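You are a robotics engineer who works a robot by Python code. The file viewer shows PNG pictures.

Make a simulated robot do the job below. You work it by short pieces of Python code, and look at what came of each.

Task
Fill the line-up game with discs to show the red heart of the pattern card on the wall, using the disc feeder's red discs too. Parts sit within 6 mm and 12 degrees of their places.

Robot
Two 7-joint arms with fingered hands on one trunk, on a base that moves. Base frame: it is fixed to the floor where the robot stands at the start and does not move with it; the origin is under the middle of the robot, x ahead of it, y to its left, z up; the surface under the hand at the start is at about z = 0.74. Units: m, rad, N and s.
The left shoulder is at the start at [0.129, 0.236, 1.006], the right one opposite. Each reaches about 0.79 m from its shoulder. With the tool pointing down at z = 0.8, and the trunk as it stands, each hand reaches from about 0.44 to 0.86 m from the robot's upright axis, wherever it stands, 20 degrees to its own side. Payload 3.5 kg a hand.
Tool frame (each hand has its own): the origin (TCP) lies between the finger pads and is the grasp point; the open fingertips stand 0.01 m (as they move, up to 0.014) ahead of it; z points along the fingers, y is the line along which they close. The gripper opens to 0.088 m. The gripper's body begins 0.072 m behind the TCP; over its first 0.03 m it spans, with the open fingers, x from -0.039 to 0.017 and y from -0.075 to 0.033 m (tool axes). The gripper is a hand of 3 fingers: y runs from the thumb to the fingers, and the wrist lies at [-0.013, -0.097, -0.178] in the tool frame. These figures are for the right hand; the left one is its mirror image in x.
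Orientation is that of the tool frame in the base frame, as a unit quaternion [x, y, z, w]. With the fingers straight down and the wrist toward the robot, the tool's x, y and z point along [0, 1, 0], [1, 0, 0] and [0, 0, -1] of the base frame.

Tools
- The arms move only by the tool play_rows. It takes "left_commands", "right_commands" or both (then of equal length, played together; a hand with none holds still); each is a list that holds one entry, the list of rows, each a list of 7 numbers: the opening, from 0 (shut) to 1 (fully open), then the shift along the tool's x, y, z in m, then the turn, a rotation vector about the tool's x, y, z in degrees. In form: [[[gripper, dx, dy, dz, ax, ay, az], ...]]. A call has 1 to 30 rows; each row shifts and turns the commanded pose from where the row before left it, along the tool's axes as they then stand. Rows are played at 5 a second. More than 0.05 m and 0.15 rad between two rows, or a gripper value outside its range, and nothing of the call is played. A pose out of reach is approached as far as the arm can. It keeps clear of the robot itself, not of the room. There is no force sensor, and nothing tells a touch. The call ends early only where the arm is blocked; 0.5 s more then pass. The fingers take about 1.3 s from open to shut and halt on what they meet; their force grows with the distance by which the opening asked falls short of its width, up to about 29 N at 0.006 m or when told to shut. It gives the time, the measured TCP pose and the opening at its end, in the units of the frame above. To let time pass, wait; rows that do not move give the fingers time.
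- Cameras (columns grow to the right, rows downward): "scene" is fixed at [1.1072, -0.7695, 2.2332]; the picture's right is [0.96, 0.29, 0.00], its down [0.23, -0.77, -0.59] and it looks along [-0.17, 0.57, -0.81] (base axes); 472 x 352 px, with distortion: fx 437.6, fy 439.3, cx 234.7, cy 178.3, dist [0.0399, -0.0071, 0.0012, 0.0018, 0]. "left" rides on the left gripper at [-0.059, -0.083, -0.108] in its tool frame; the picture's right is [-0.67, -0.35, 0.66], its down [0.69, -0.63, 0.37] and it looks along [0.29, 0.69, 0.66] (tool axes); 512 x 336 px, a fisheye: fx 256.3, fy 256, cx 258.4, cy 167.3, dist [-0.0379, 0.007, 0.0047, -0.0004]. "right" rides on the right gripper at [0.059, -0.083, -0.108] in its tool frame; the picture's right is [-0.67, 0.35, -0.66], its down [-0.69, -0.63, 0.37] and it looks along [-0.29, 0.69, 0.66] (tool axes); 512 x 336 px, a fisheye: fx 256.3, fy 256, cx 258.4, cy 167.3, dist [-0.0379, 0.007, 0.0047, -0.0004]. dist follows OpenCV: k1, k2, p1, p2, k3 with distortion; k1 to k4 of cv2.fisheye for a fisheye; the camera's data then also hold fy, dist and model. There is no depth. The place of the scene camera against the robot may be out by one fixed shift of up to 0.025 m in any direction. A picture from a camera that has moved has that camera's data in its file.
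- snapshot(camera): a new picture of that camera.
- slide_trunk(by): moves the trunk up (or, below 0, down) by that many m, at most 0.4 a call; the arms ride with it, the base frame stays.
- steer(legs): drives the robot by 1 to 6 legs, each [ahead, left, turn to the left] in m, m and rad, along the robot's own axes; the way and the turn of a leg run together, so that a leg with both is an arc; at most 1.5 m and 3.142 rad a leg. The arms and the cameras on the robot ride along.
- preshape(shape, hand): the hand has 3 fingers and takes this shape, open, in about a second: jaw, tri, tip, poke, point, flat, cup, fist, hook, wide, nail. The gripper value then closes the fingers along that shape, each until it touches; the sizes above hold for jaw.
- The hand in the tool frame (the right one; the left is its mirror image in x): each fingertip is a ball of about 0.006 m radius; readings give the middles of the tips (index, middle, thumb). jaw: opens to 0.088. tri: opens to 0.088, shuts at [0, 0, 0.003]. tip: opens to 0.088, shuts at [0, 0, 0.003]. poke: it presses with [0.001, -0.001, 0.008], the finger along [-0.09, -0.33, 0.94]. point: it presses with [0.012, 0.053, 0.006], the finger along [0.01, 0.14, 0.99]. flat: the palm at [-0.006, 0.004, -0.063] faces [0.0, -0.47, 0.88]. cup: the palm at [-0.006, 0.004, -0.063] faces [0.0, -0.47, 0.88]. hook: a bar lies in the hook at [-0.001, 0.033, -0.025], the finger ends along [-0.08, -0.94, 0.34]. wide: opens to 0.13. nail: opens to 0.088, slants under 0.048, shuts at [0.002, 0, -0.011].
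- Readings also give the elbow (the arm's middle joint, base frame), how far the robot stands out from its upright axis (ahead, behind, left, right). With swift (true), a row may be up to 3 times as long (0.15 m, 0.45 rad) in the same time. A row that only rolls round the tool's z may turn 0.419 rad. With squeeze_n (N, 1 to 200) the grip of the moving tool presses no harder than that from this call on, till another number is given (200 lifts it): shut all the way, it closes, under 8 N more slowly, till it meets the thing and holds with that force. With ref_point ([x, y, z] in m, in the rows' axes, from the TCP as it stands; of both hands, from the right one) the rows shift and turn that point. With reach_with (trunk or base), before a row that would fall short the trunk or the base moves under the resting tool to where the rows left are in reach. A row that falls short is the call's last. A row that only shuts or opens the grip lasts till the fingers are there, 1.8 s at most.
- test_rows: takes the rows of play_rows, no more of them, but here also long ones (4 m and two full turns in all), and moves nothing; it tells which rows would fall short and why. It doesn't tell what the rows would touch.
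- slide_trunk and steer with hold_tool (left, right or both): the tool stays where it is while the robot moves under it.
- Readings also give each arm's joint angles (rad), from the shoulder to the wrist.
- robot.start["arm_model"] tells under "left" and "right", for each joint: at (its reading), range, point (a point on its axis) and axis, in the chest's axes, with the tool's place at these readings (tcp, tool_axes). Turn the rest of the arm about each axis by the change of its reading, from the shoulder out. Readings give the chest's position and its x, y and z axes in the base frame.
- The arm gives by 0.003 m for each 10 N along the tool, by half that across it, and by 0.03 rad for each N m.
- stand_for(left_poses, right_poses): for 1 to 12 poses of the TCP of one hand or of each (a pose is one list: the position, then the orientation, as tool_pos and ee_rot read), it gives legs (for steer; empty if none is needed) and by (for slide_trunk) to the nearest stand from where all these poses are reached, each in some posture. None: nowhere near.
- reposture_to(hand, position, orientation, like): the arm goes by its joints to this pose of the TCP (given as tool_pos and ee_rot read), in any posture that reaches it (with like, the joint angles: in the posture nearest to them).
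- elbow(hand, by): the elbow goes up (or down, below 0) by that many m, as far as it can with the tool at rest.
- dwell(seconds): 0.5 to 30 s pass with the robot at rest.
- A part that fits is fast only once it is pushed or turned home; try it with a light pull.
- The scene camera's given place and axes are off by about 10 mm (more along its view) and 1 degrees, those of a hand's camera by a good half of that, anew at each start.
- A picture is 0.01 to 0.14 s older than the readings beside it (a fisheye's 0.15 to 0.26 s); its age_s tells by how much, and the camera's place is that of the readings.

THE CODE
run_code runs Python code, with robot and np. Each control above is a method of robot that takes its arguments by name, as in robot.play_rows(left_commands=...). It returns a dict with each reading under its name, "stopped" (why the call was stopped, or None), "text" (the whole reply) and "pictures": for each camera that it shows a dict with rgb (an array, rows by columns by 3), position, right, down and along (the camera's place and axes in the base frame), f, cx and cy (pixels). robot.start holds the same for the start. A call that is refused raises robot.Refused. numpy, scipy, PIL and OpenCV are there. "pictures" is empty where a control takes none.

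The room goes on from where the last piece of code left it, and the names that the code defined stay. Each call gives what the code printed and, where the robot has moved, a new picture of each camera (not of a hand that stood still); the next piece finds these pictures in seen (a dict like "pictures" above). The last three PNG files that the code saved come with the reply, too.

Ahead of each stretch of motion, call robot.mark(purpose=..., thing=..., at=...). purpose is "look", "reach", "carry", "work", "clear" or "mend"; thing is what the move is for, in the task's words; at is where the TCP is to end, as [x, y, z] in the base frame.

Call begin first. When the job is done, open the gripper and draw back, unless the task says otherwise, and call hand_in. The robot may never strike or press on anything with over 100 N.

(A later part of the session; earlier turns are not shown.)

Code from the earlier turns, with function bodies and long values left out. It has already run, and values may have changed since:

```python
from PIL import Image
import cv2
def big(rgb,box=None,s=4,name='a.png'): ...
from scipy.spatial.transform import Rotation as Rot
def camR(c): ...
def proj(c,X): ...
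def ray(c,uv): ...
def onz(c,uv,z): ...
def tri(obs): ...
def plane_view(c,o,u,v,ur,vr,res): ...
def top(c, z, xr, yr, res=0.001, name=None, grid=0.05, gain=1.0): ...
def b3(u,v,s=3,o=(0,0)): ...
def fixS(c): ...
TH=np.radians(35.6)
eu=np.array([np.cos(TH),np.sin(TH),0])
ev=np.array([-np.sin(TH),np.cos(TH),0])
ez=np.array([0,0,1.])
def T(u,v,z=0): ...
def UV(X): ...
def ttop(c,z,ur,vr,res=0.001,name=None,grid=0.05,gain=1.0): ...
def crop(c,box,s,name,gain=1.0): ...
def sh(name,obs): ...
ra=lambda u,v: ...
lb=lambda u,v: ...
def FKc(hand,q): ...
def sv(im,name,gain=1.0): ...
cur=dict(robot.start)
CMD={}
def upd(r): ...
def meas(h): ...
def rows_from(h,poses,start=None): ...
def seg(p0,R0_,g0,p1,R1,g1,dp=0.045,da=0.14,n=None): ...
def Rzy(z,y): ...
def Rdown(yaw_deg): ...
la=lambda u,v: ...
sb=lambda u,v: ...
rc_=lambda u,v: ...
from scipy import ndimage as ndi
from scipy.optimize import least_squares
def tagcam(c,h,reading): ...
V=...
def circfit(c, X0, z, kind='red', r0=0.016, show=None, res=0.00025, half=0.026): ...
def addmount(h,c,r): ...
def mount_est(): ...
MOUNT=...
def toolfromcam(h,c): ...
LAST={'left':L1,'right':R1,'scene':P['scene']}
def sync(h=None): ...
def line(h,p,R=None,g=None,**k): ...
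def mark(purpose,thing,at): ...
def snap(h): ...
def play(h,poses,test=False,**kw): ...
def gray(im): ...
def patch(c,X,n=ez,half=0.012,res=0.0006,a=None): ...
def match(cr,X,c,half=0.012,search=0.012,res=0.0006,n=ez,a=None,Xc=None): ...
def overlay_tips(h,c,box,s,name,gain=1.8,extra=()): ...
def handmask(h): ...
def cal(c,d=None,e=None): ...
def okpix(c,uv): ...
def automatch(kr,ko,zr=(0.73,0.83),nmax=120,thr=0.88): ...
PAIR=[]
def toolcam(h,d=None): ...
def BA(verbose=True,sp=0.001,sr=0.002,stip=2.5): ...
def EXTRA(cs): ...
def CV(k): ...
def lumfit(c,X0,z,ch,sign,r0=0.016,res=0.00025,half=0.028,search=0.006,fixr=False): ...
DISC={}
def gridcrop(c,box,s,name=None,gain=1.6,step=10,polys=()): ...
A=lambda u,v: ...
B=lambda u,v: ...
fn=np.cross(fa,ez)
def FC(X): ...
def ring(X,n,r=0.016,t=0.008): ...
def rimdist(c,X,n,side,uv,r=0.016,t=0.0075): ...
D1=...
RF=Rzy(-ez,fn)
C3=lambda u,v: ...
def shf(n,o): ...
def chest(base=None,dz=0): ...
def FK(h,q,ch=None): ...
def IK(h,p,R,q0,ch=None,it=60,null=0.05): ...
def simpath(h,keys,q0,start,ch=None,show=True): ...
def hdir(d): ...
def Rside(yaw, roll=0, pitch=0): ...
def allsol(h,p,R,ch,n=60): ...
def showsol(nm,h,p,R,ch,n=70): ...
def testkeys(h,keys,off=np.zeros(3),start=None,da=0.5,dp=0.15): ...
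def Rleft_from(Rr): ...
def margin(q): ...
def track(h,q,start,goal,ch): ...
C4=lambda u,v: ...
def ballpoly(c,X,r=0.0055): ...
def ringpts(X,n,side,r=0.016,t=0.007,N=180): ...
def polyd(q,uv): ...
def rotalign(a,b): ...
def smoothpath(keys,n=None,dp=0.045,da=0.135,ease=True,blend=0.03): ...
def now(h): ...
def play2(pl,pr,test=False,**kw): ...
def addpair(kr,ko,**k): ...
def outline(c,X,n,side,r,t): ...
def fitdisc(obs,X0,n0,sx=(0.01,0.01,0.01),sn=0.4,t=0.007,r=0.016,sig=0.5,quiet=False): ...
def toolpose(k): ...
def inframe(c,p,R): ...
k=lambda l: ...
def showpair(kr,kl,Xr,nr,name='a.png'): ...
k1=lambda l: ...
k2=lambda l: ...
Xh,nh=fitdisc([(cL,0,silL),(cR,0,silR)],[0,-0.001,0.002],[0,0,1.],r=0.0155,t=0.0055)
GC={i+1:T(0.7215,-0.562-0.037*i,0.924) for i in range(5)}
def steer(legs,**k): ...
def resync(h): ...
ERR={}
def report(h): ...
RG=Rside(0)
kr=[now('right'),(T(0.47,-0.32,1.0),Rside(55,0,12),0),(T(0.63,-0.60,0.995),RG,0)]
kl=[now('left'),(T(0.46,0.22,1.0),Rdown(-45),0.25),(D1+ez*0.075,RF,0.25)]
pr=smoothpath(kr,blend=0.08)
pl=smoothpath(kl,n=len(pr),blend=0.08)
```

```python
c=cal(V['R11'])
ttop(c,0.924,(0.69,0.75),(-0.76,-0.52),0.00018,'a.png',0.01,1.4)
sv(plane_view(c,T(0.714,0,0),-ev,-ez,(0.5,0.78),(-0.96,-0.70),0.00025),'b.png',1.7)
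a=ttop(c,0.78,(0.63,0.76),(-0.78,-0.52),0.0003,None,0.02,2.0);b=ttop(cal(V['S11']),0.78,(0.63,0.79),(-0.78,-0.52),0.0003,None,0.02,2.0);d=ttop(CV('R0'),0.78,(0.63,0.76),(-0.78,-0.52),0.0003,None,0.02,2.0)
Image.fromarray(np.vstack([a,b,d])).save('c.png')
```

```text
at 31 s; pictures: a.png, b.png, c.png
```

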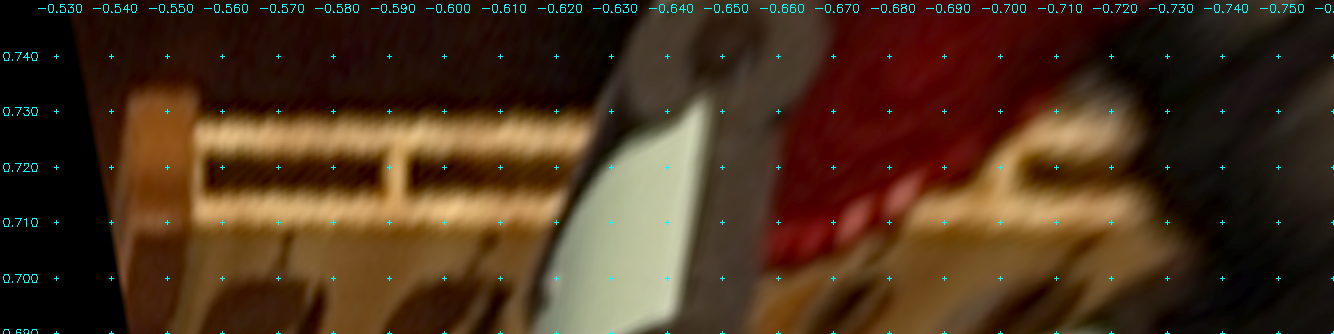

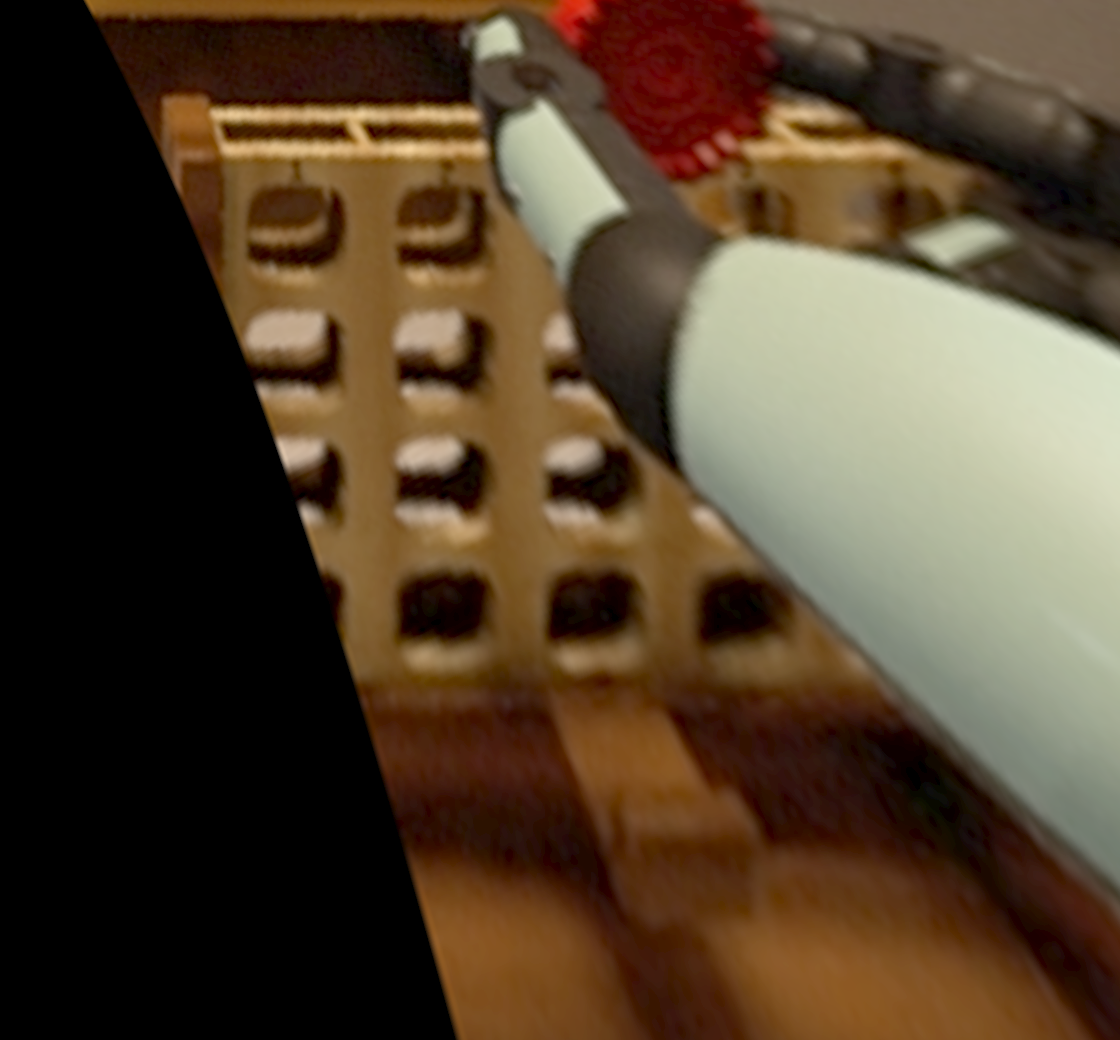

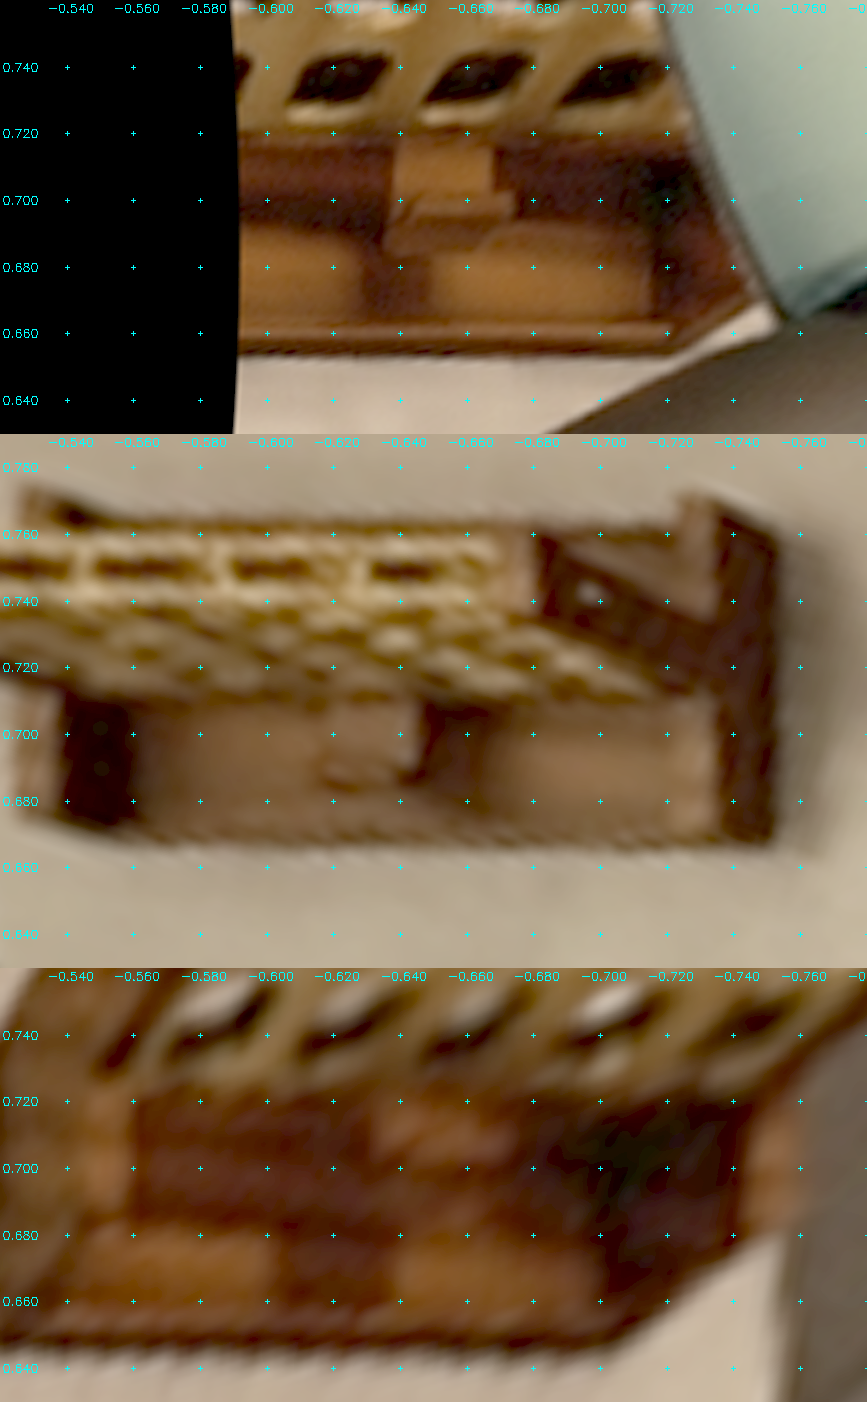

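```python
def posefix(k,refs,zr=(0.735,0.80)):
    n0=len(PAIR)
    for a in refs: addpair(k,a,zr=zr)
    prs=PAIR[n0:];del PAIR[n0:]
    def f(x):
        c=cal(V[k],None,np.r_[x[0],x[1],x[2],0,0,x[3]]);out=[]
        for kr,ko,a,b in prs:
            X,e=tri([(c,a),(CV(ko),b)]);n=np.cross(ray(c,a)[0],ray(CV(ko),b)[0]);n/=np.linalg.norm(n);out.append(n@(c['position']-CV(ko)['position'])/0.0006)
        return np.r_[out,x[:2]/0.02,x[2]/0.001,x[3]/0.01]
    s=least_squares(f,np.zeros(4),x_scale=0.002,loss='cauchy');print('\n',k,np.round(UV(s.x[:3])*1000,1),np.degrees(s.x[3]),np.median(np.abs(s.fun)));return s.x
posefix('L11',['L3','L4','L1','R1'])
a=ttop(cal(V['L11']),0.745,(0.33,0.65),(0.02,0.55),0.0005,None,0.02);b=ttop(CV('L3'),0.745,(0.33,0.65),(0.02,0.55),0.0005,None,0.02)
Image.fromarray(np.vstack([a,b])).save('a.png')
for X,nm in((T(0.56,0.27,0.75),'grey'),(T(0.437,0.194,0.775),'btn'),(DISC['redC'],'redC')):
    m,sc=match(CV('L3'),X,cal(V['L11']),half=0.025,search=0.02);print(nm,sc,None if m is None else np.round(UV(onz(cal(V['L11']),m,X[2])[0]-X)*1000,1))
# the hands as the scene camera sees them
c=cal(V['S11']);pl=[]
for h in('left','right'):
    p,R=CMD[h];pl+=[((p+R.apply(t))[None],(0,255,255)) for t in cur[h+'_fingertips']]
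p,R=CMD['right'];pl+=ring(p+R.apply(Xh),R.apply(nh),t=0.005)
a=gridcrop(c,(190,205,240,250),16,None,1.5,polys=pl);b=gridcrop(c,(110,40,160,85),16,None,1.5,polys=pl);Image.fromarray(np.hstack([a,b])).save('b.png')
```

```text
L11 L3 78; L11 L4 55; L11 L1 52; L11 R1 30; 
 L11 [ 0.   1.6 -0.9] 0.0018384258781252245 0.7646640157403845
grey 0.9918686747550964 [ 0.5 -1.2  0. ]
btn 0.9694600105285645 [-0.7 -3.4  0. ]
redC 0 None
at 31 s; pictures: a.png, b.png
```

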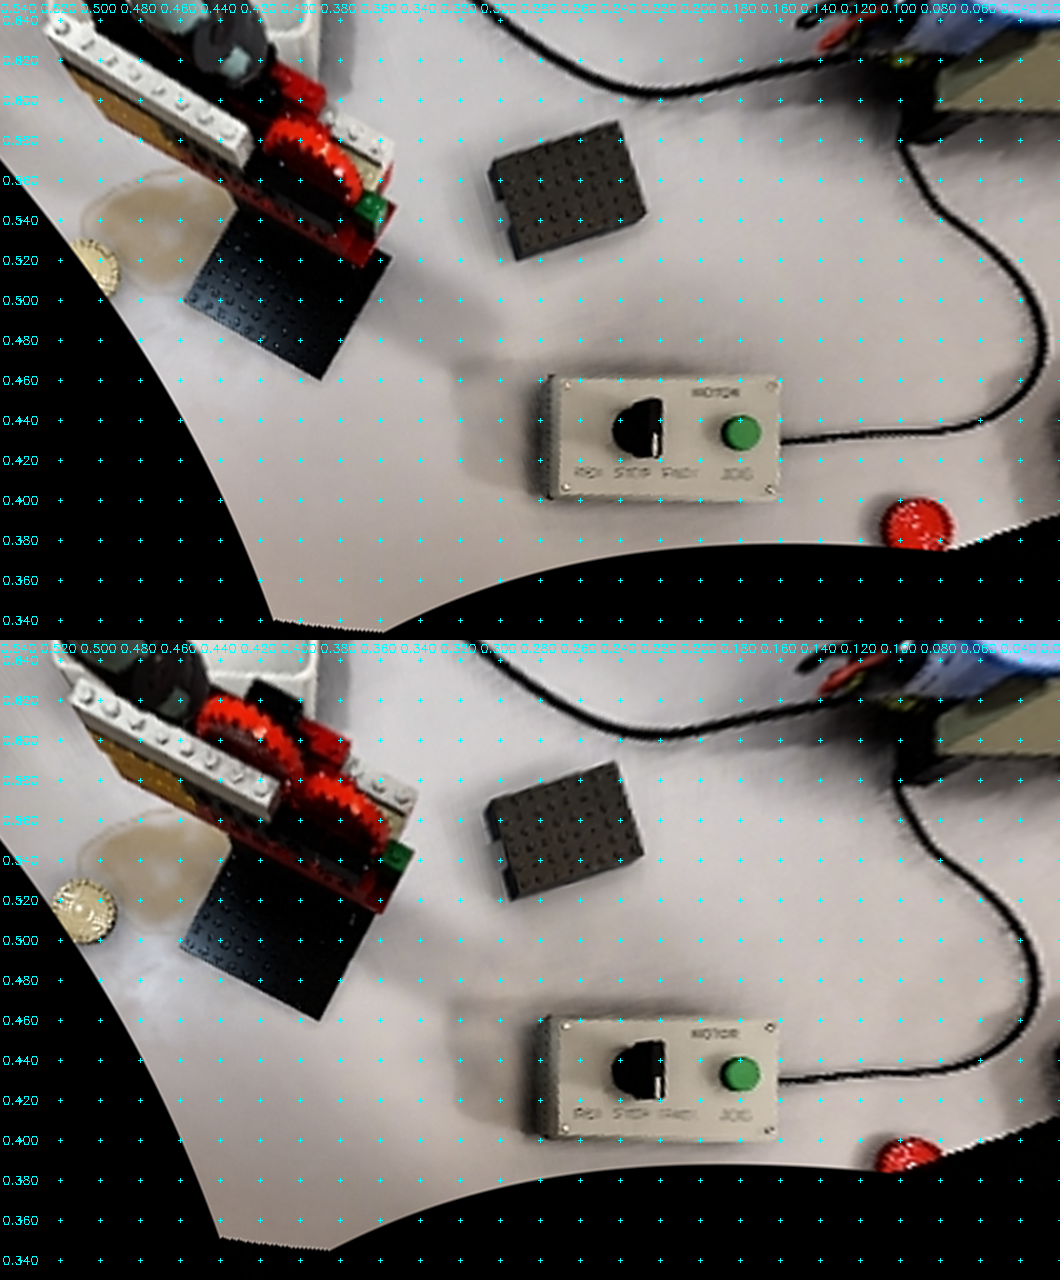

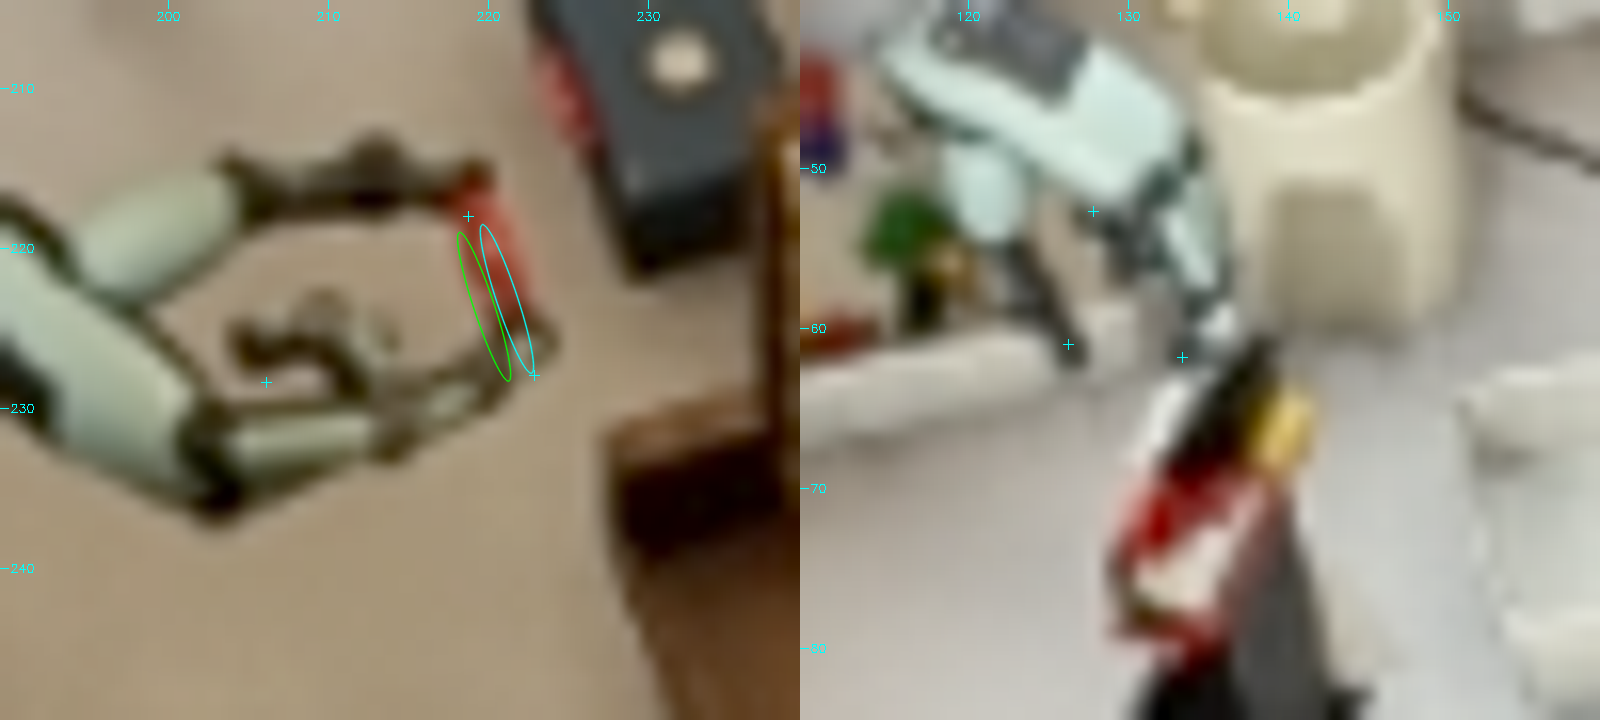

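```python
GC={i+1:T(0.719,-0.5735-0.0365*i,0.924) for i in range(5)}
r=play('right',smoothpath([now('right'),(GC[3]+ez*0.041,RG,0)],dp=0.03))
V['R12']=LAST['right'];V['S12']=snap('scene')
gridcrop(cal(V['R12']),(180,130,380,336),6,'a.png',1.8,polys=[(GC[i][None],(0,255,255)) for i in GC])
ttop(cal(V['R12']),0.924,(0.69,0.75),(-0.76,-0.52),0.00018,'b.png',0.01,1.4)
ttop(cal(V['S12']),0.924,(0.66,0.78),(-0.78,-0.50),0.0002,'c.png',0.02,1.5);
```

```text
right cmd [ 0.719  -0.6465  0.965 ] cam [ 1.   0.2 -1.6] rd [ 1.  -0.1  0.5] deg [-0.2  -0.04 -0.04] open 0.0259 q [ 1.09  0.67  0.15  1.16 -0.29 -0.83  2.63] elb [ 0.27 -0.52  0.85] t 32.6
at 33 s; pictures: scene, right, a.png, b.png, c.png
```

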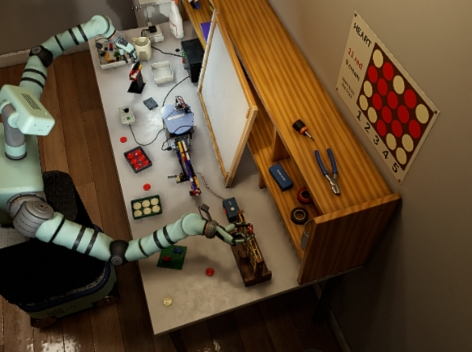

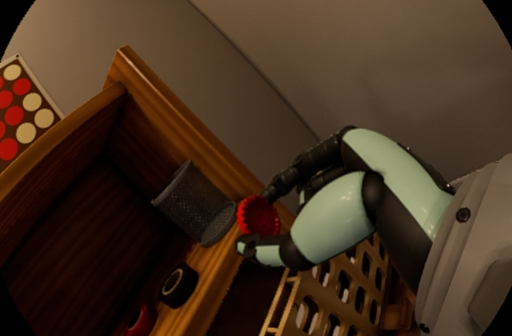

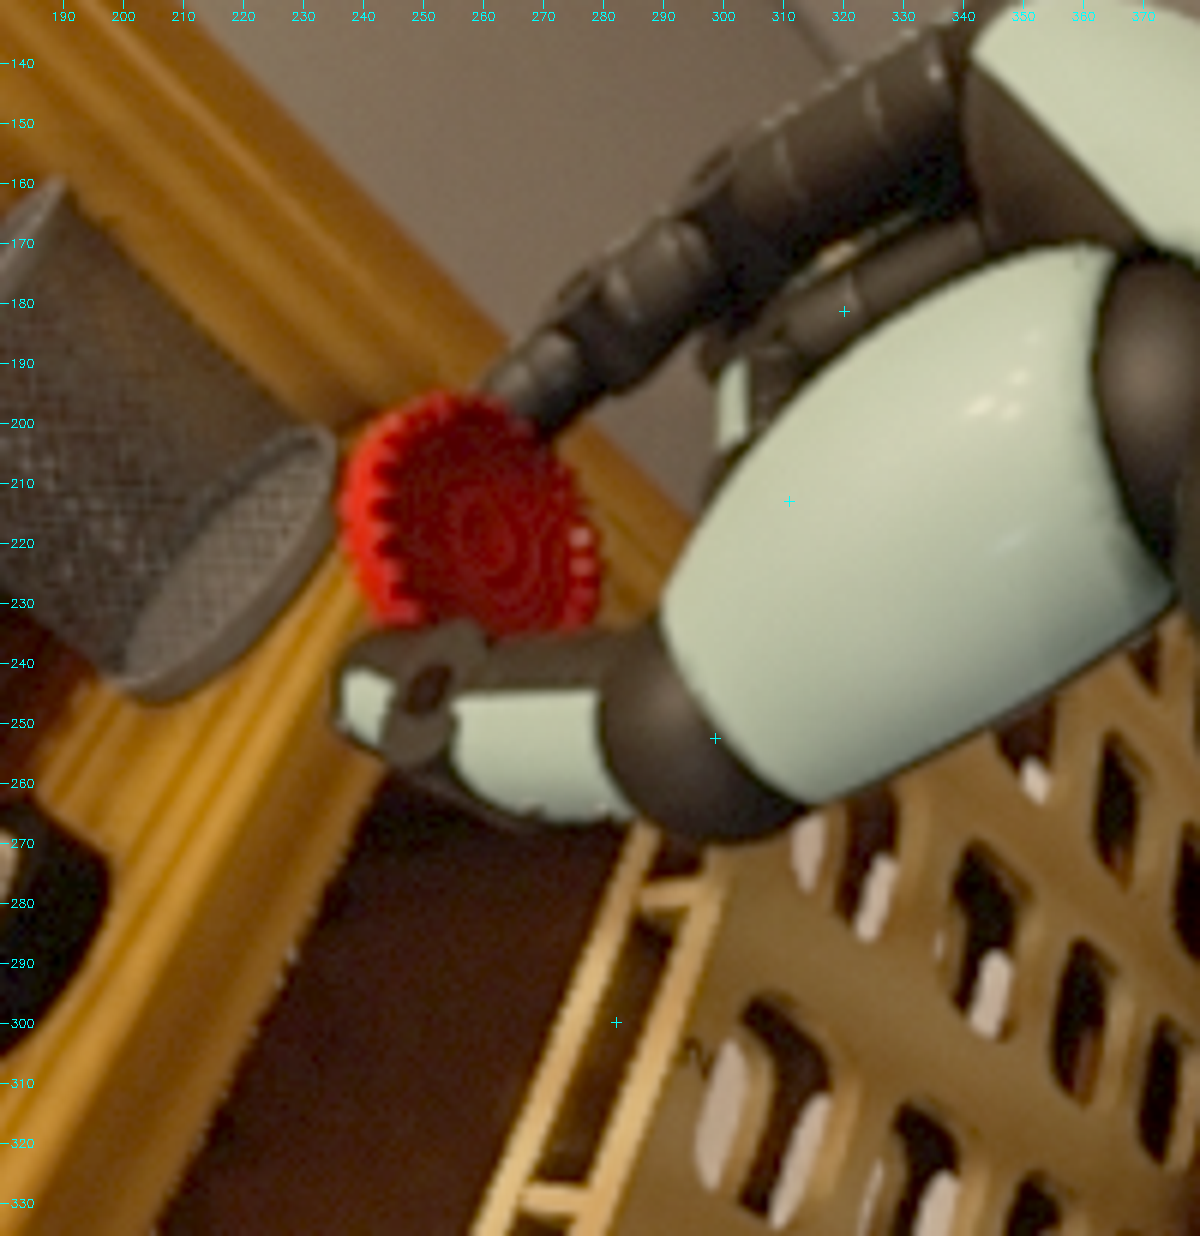

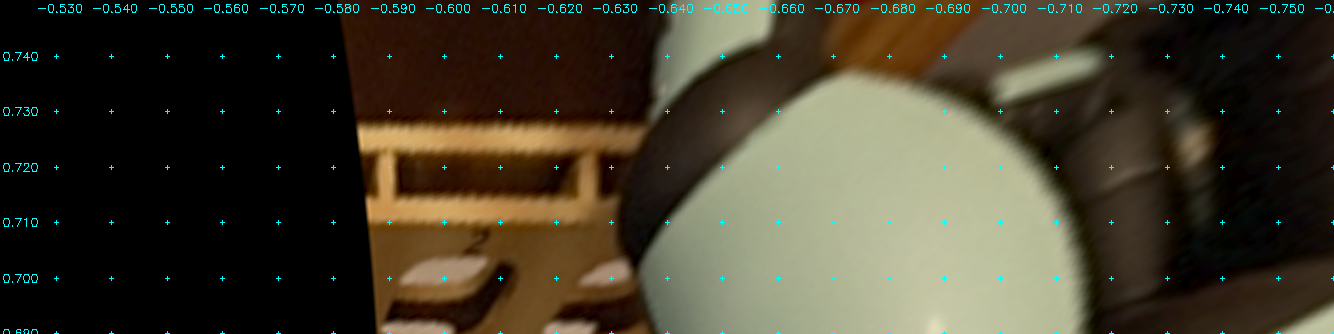

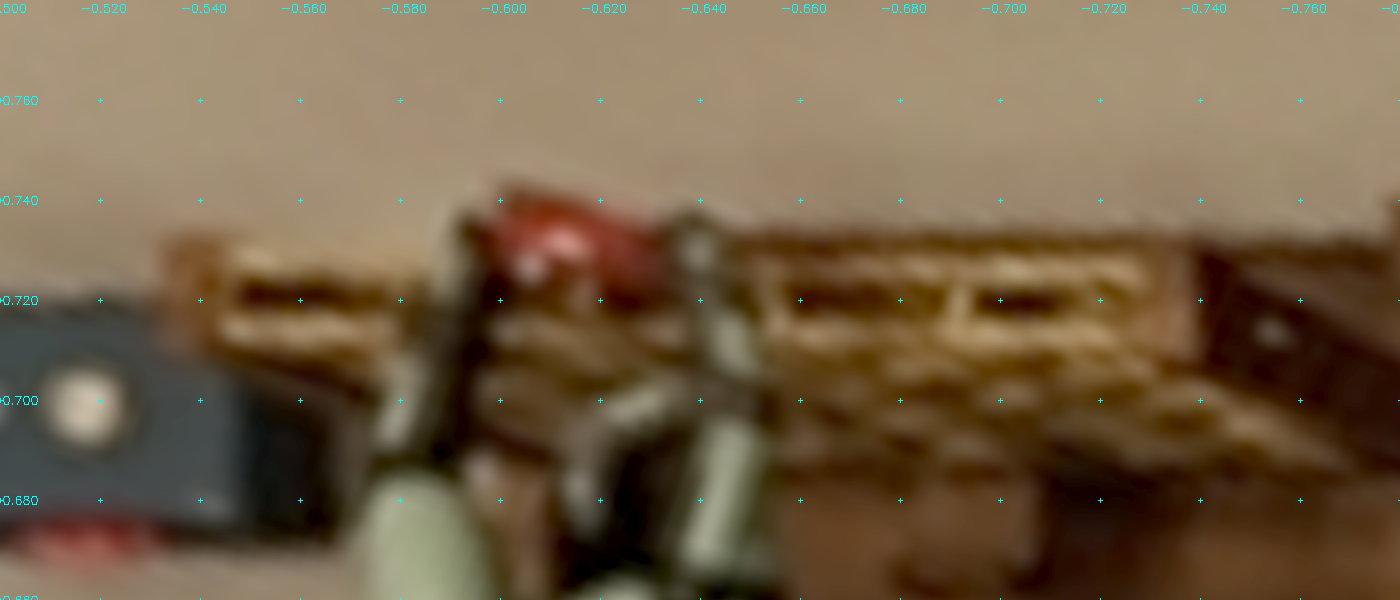

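```python
print([V[k]['position'] for k in('S','S11','S12')],[V[k]['along'] for k in('S','S11','S12')])
# shift between scene pictures
def imshift(a,b,box):
    A=gray(a['rgb'])[box[1]:box[3],box[0]:box[2]];B=gray(b['rgb'])[box[1]:box[3],box[0]:box[2]]
    W=np.eye(2,3,dtype=np.float32);_,W=cv2.findTransformECC(A,B,W,cv2.MOTION_TRANSLATION,(3,100,1e-6),None,3);return np.round(W[:,2],2)
for k in('S11','S12'): print(k,imshift(V['S'],V[k],(265,120,345,240)),imshift(V['S'],V[k],(150,265,290,320)),imshift(V['S'],V[k],(150,70,260,180)))
def viewcmd(k,p,R,h='right'):
    mp,mR=MOUNT[h];M=(R*mR).as_matrix().T;c=dict(V[k]);c.update(position=p+R.apply(mp),right=M[0],down=M[1],along=M[2]);return cal(c)
bias=T(0.0007,0,-0.0007);rb=Rot.from_rotvec(T(*np.radians([-0.18,-0.04,-0.03])))
c11=viewcmd('R11',T(0.63,-0.6,0.995)+bias,rb*RG);c12=viewcmd('R12',T(0.719,-0.6465,0.965)+bias,rb*RG)
a=plane_view(c11,T(0.7105,0,0),-ev,-ez,(0.54,0.72),(-0.94,-0.76),0.0002);b=plane_view(c12,T(0.7105,0,0),-ev,-ez,(0.54,0.72),(-0.94,-0.76),0.0002)
sv(np.hstack([a,b]),'a.png',1.6)
for v,z in[(-0.608,0.917),(-0.608,0.902),(-0.608,0.87),(-0.645,0.87),(-0.608,0.838),(-0.645,0.838),(-0.645,0.806),(-0.68,0.806)]:
    X=T(0.7105,v,z);hf=0.005 if z>0.91 else 0.014
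    m,sc=match(c12,X,c11,half=hf,search=0.006,res=0.0003,n=-eu,a=-ev)
    if m is not None:
        Y,e=tri([(c12,proj(c12,X)[0]),(c11,m)]);print(v,z,round(sc,2),np.round(UV(Y),4),e)
for v in(-0.59,):
    X=T(0.7187,v,0.924);m,sc=match(c12,X,c11,half=0.0055,search=0.005,res=0.0003);Y,e=tri([(c12,proj(c12,X)[0]),(c11,m)]);print(v,sc,np.round(UV(Y),4),e)
```

```text
[array([ 1.1072, -0.7695,  2.2332]), array([ 1.1072, -0.7695,  2.2332]), array([ 1.1072, -0.7695,  2.2332])] [array([-0.169 ,  0.5651, -0.8075]), array([-0.169 ,  0.5651, -0.8075]), array([-0.169 ,  0.5651, -0.8075])]
S11 [0.01 0.  ] [0.01 0.47] [ 0.02 -0.02]
S12 [ 0.02 -0.  ] [-0.49  0.8 ] [-0.01 -0.02]
-0.608 0.902 0.39 [ 0.7218 -0.6136  0.888 ] [array([ 0.2, -0.2]), array([-0.1,  0.2])]
-0.608 0.87 0.37 [ 0.7245 -0.6122  0.8499] [array([-1.6,  2.2]), array([ 1.1, -1.5])]
-0.645 0.87 0.6 [ 0.7193 -0.6533  0.8561] [array([ 0.4, -0.8]), array([-0.3,  0.6])]
-0.645 0.838 0.6 [ 0.7117 -0.647   0.8353] [array([ 0.4, -0.8]), array([-0.3,  0.6])]
-0.645 0.806 0.91 [ 0.7111 -0.6461  0.8043] [array([ 0.2, -0.4]), array([-0.2,  0.3])]
-0.68 0.806 0.92 [ 0.7114 -0.6816  0.8038] [array([ 0.1, -0.4]), array([-0.1,  0.3])]
-0.59 0.8794463276863098 [ 0.7148 -0.5892  0.9275] [array([ 0.4, -0.3]), array([-0.3,  0.2])]
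at 33 s; pictures: a.png
```

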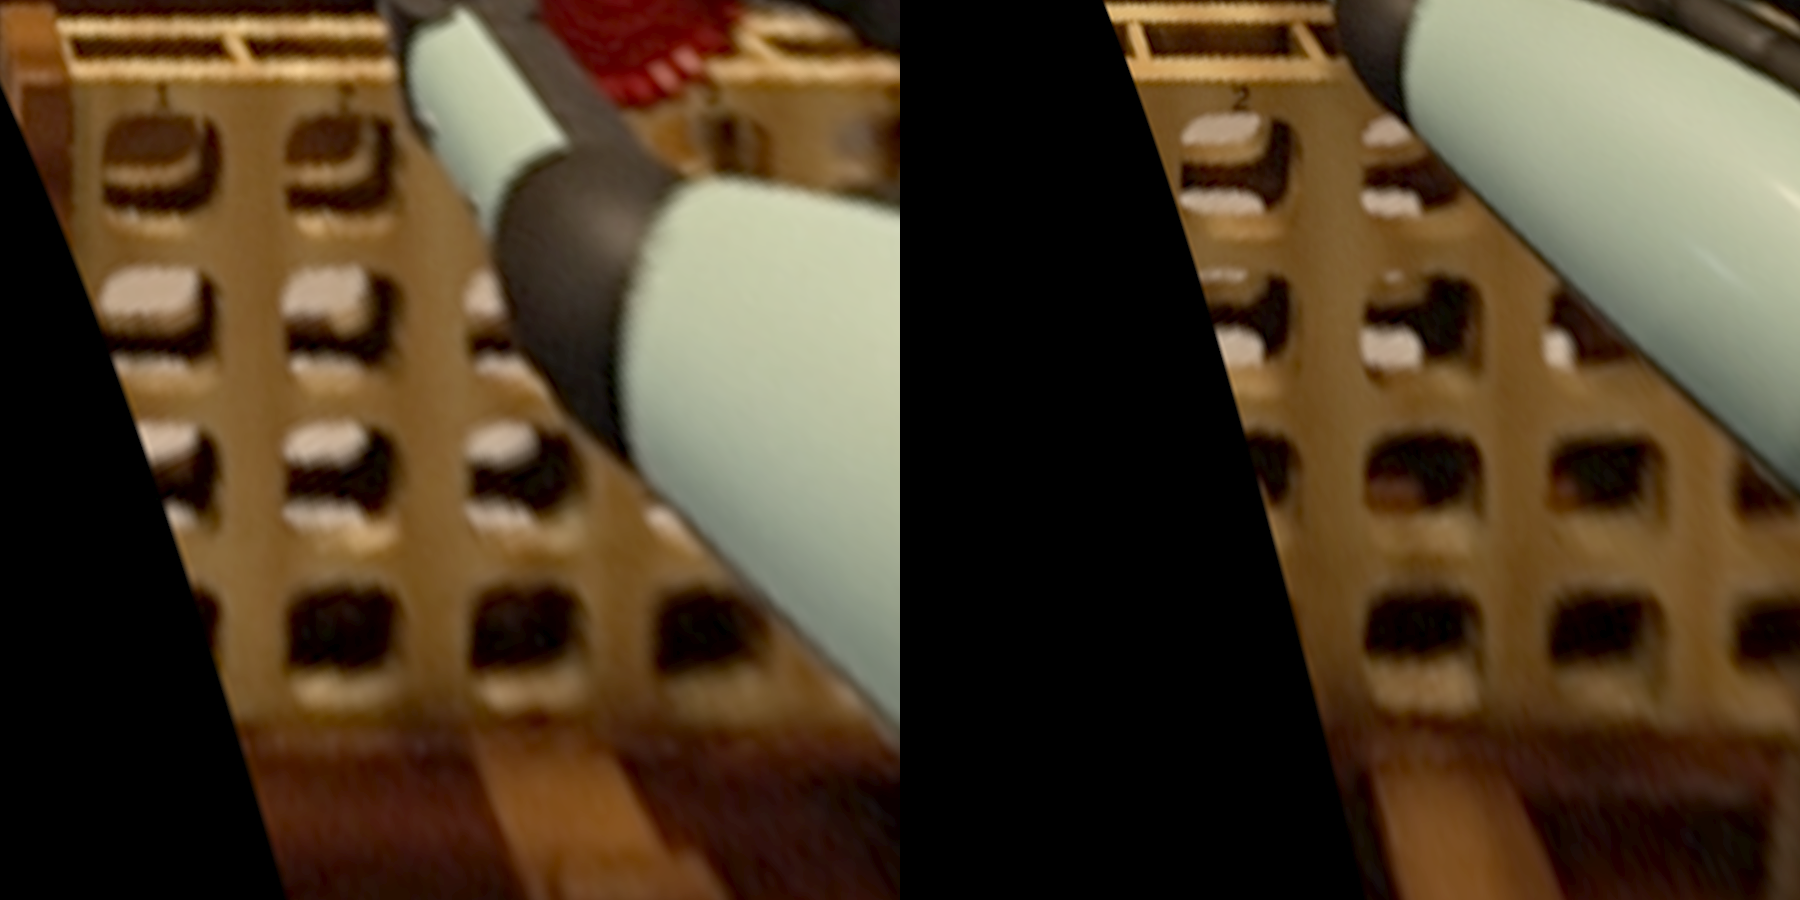

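```python
def redcen(c,uv,rad=8):
    x0,y0=int(round(uv[0]))-rad,int(round(uv[1]))-rad
    im=c['rgb'][y0:y0+2*rad+1,x0:x0+2*rad+1].astype(float)
    f=im[...,0]-1.25*im[...,1]-8;f=np.clip(f,0,None);lab,n=ndi.label(f>0.2*f.max());f=f*(lab==lab[np.unravel_index(f.argmax(),f.shape)])
    yy,xx=np.mgrid[:f.shape[0],:f.shape[1]];return np.array([(f*xx).sum()/f.sum()+x0,(f*yy).sum()/f.sum()+y0])
def lumcen(c,uv,rad=8):
    x0,y0=int(round(uv[0]))-rad,int(round(uv[1]))-rad
    im=c['rgb'][y0:y0+2*rad+1,x0:x0+2*rad+1,1].astype(float);bg=np.median(np.r_[im[0],im[-1],im[:,0],im[:,-1]])
    f=np.clip(bg*0.85-im,0,None);yy,xx=np.mgrid[:f.shape[0],:f.shape[1]];return np.array([(f*xx).sum()/f.sum()+x0,(f*yy).sum()/f.sum()+y0])
cS=cal(V['S11'])
for n in('redA','redB','redC'):
    uv=proj(cS,DISC[n])[0];print(n,np.round(redcen(cS,uv)-lumcen(cS,uv),2))
def slotline(c,z=0.924):
    out=[]
    for v in(-0.558,-0.595,-0.632,-0.668,-0.703):
        us=np.arange(0.712,0.730,0.0002);im=plane_view(c,T(0,0,z),ev,eu,(v-0.007,v+0.007),(0.712,0.72999),0.0002).astype(float).sum(2).mean(1)
        im=ndi.gaussian_filter1d(im,4);out.append(us[20+im[20:-20].argmin()])
    return np.round(out,4)
print(slotline(cS),slotline(cal(V['S'])))
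for k,p in(('S11',T(0.63,-0.6,0.995)),('S12',T(0.719,-0.6465,0.965))):
    c=cal(V[k]);X=p+bias+RG.apply(Xh);uv=redcen(c,proj(c,X)[0]+[0,-2]);Y=onz(c,uv,X[2])[0];print(k,np.round(UV(Y),4),np.round(UV(Y-X)*1000,1))
```

```text
redA [-0.31 -0.65]
redB [-0.4  -0.68]
redC [-0.1  -0.09]
[0.721  0.7206 0.7202 0.72   0.7194] [0.721  0.7206 0.7202 0.72   0.7194]
S11 [ 0.6337 -0.5867  0.9942] [ 2.6 13.1  0. ]
S12 [ 0.7226 -0.6353  0.9642] [ 2.5 11.   0. ]
at 33 s; pictures: none, as the robot has not moved
```

```python
GC={i+1:T(0.7182-0.00015*(i-2),-0.6453-0.0365*(i-2),0.924) for i in range(5)}
r=play('right',line('right',GC[3]+ez*0.0125,RG,n=4))
V['R13']=LAST['right'];V['S13']=snap('scene')
tc=toolcam('right');pl=ring(np.array([0,-0.0009,0]),[0.02,-0.02,1],r=0.0156,t=0.005)
tc['rgb']=V['R12']['rgb'];a=gridcrop(tc,(220,170,320,290),8,None,1.8,polys=pl)
tc['rgb']=V['R13']['rgb'];b=gridcrop(tc,(220,170,320,290),8,None,1.8)
Image.fromarray(np.hstack([a,b])).save('a.png')
c=viewcmd('R13',CMD['right'][0]+bias,rb*RG)
ttop(c,0.924,(0.69,0.75),(-0.76,-0.52),0.00018,'b.png',0.01,1.4)
ttop(cal(V['S13']),0.924,(0.66,0.78),(-0.78,-0.50),0.0002,'c.png',0.02,1.5);
```

```text
right cmd [ 0.7182 -0.6453  0.9365] cam [-0.6 -0.5  1.6] rd [-0.7  0.1  1.5] deg [-0.21 -0.24 -0.08] open 0.0253 q [ 1.06  0.62  0.19  1.14 -0.39 -0.77  2.65] elb [ 0.26 -0.51  0.84] t 33.9
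at 34 s; pictures: scene, right, a.png, b.png, c.png
```

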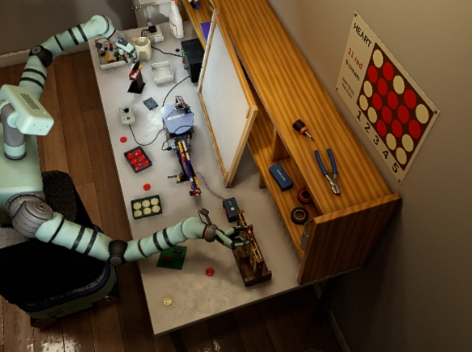

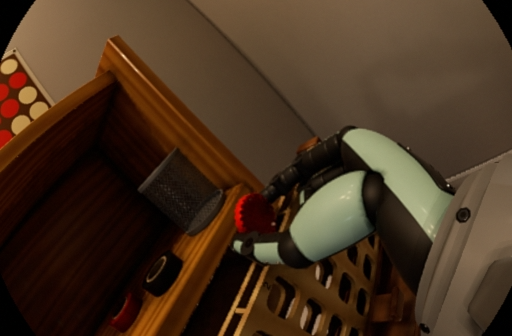

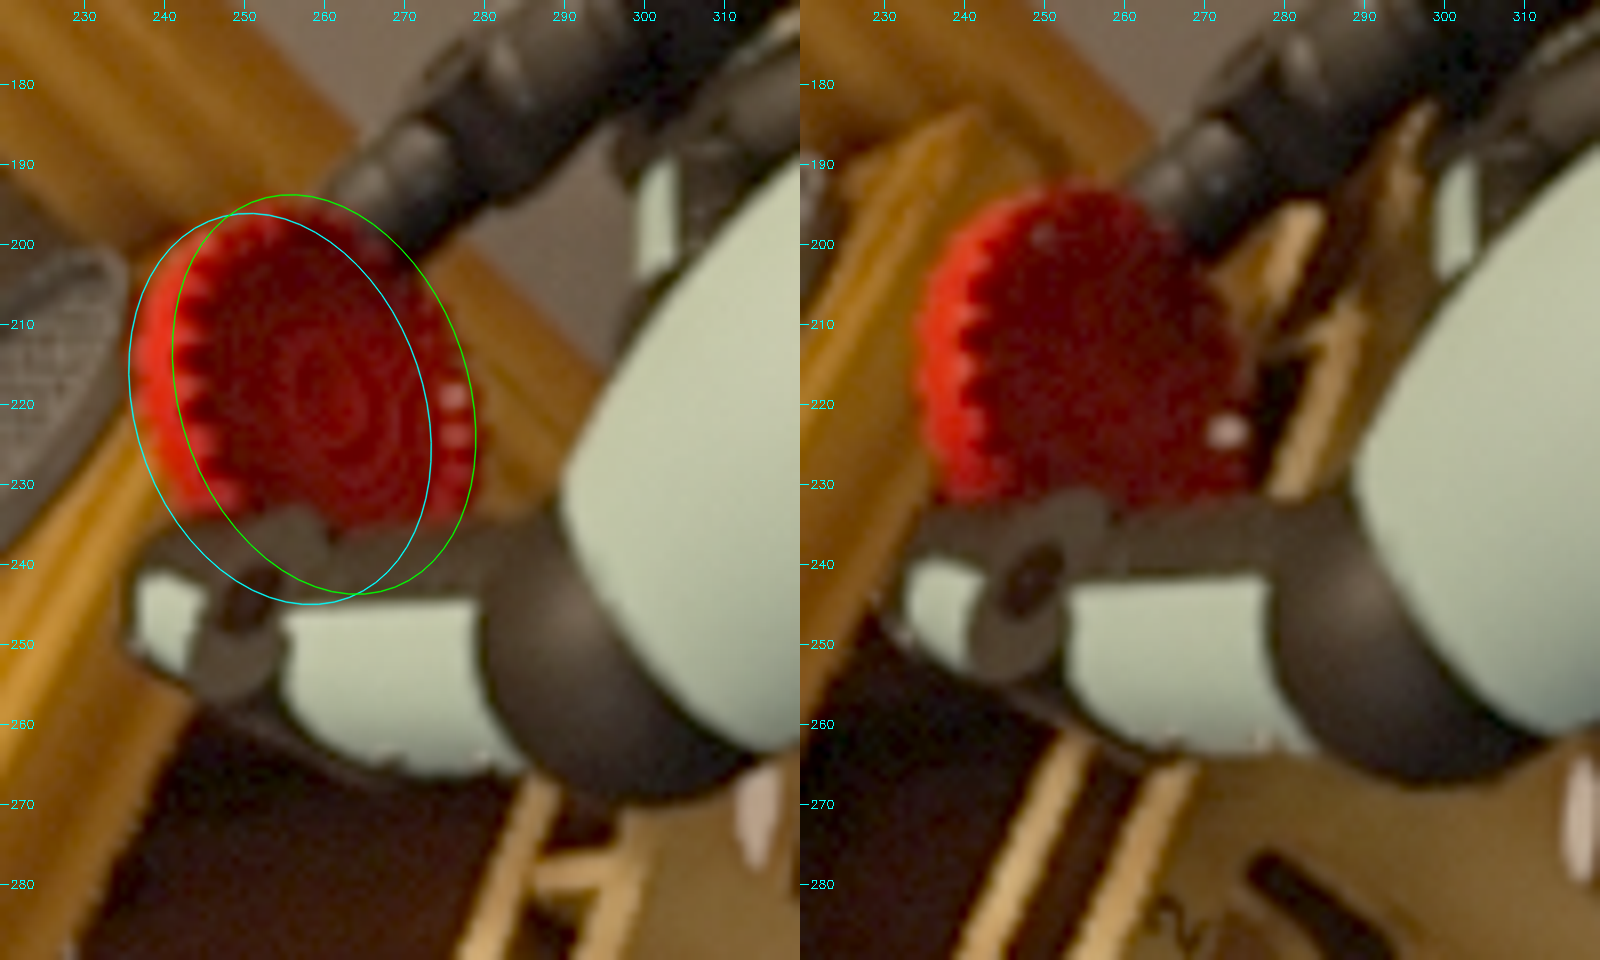

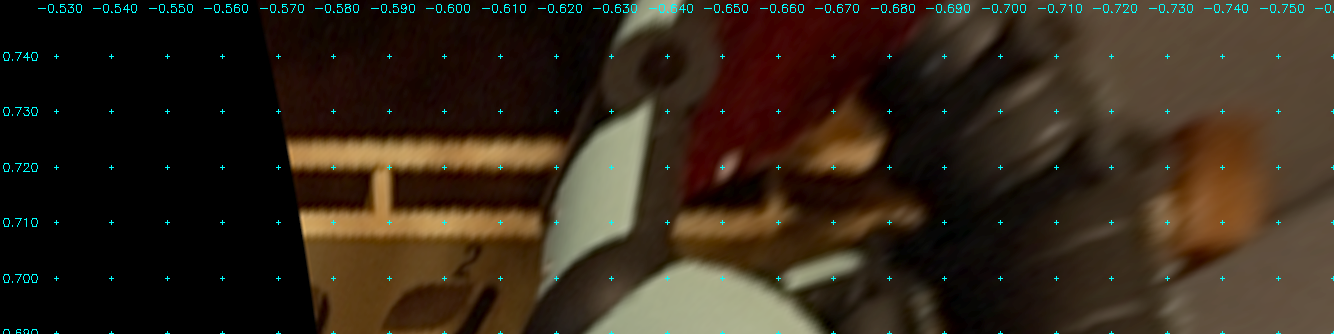

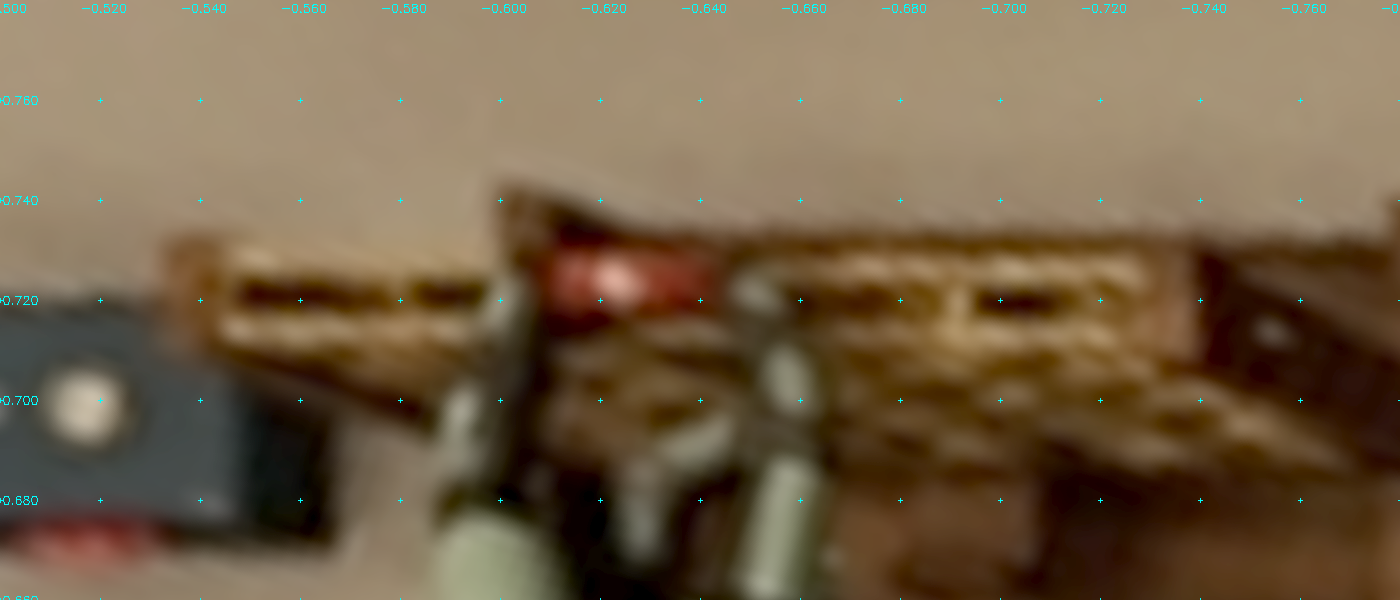

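```python
tc=toolcam('right');tc['rgb']=V['R13']['rgb']
k1=lambda l:[b3(u-800,v,8,(220,170)) for u,v in l]
sil=k1([(935,490),(920,420),(915,350),(925,285),(960,232),(1020,195),(1080,182),(1130,190),(1205,280),(1235,330),(1252,390),(1257,450),(1252,490)])
X13,n13=fitdisc([(tc,0,sil)],[0,-0.0005,0.0005],[0,0,1.],r=0.0156,t=0.005,sx=(0.003,0.001,0.002),sn=0.15)
def toolplane(tc,x,name=None,yr=(-0.06,0.04),zr=(-0.02,0.02),res=0.0001,gain=1.6):
    im=plane_view(tc,[x,0,0],[0,1,0],[0,0,-1],yr,(-zr[1],-zr[0]),res);im=np.clip(255*(im/255.)**(1/gain),0,255).astype(np.uint8).copy()
    for z in np.arange(zr[0],zr[1],0.005):
        rr=int(round((zr[1]-z)/res));cv2.putText(im,'%d'%round(z*1000),(2,rr+4),0,0.4,(0,255,255),1)
        for y in np.arange(yr[0],yr[1],0.005): cv2.drawMarker(im,(int(round((y-yr[0])/res)),rr),(0,255,255),0,5,1)
    for y in np.arange(yr[0],yr[1],0.01): cv2.putText(im,'%d'%round(y*1000),(int(round((y-yr[0])/res))-8,12),0,0.4,(0,255,255),1)
    if name: Image.fromarray(im).save(name)
    return im
toolplane(tc,X13[0]-0.0157,'a.png',res=0.00007)
gridcrop(tc,(220,170,320,290),9,'b.png',1.8,polys=ring(X13,n13,r=0.0156,t=0.005));
```

```text
disc [ 1.7 -1.4  0. ] n [ 0.054 -0.028  0.998] rms px 0.52 sd [0.5 0.9 1.1] [1.3 2.1]
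at 34 s; pictures: a.png, b.png
```

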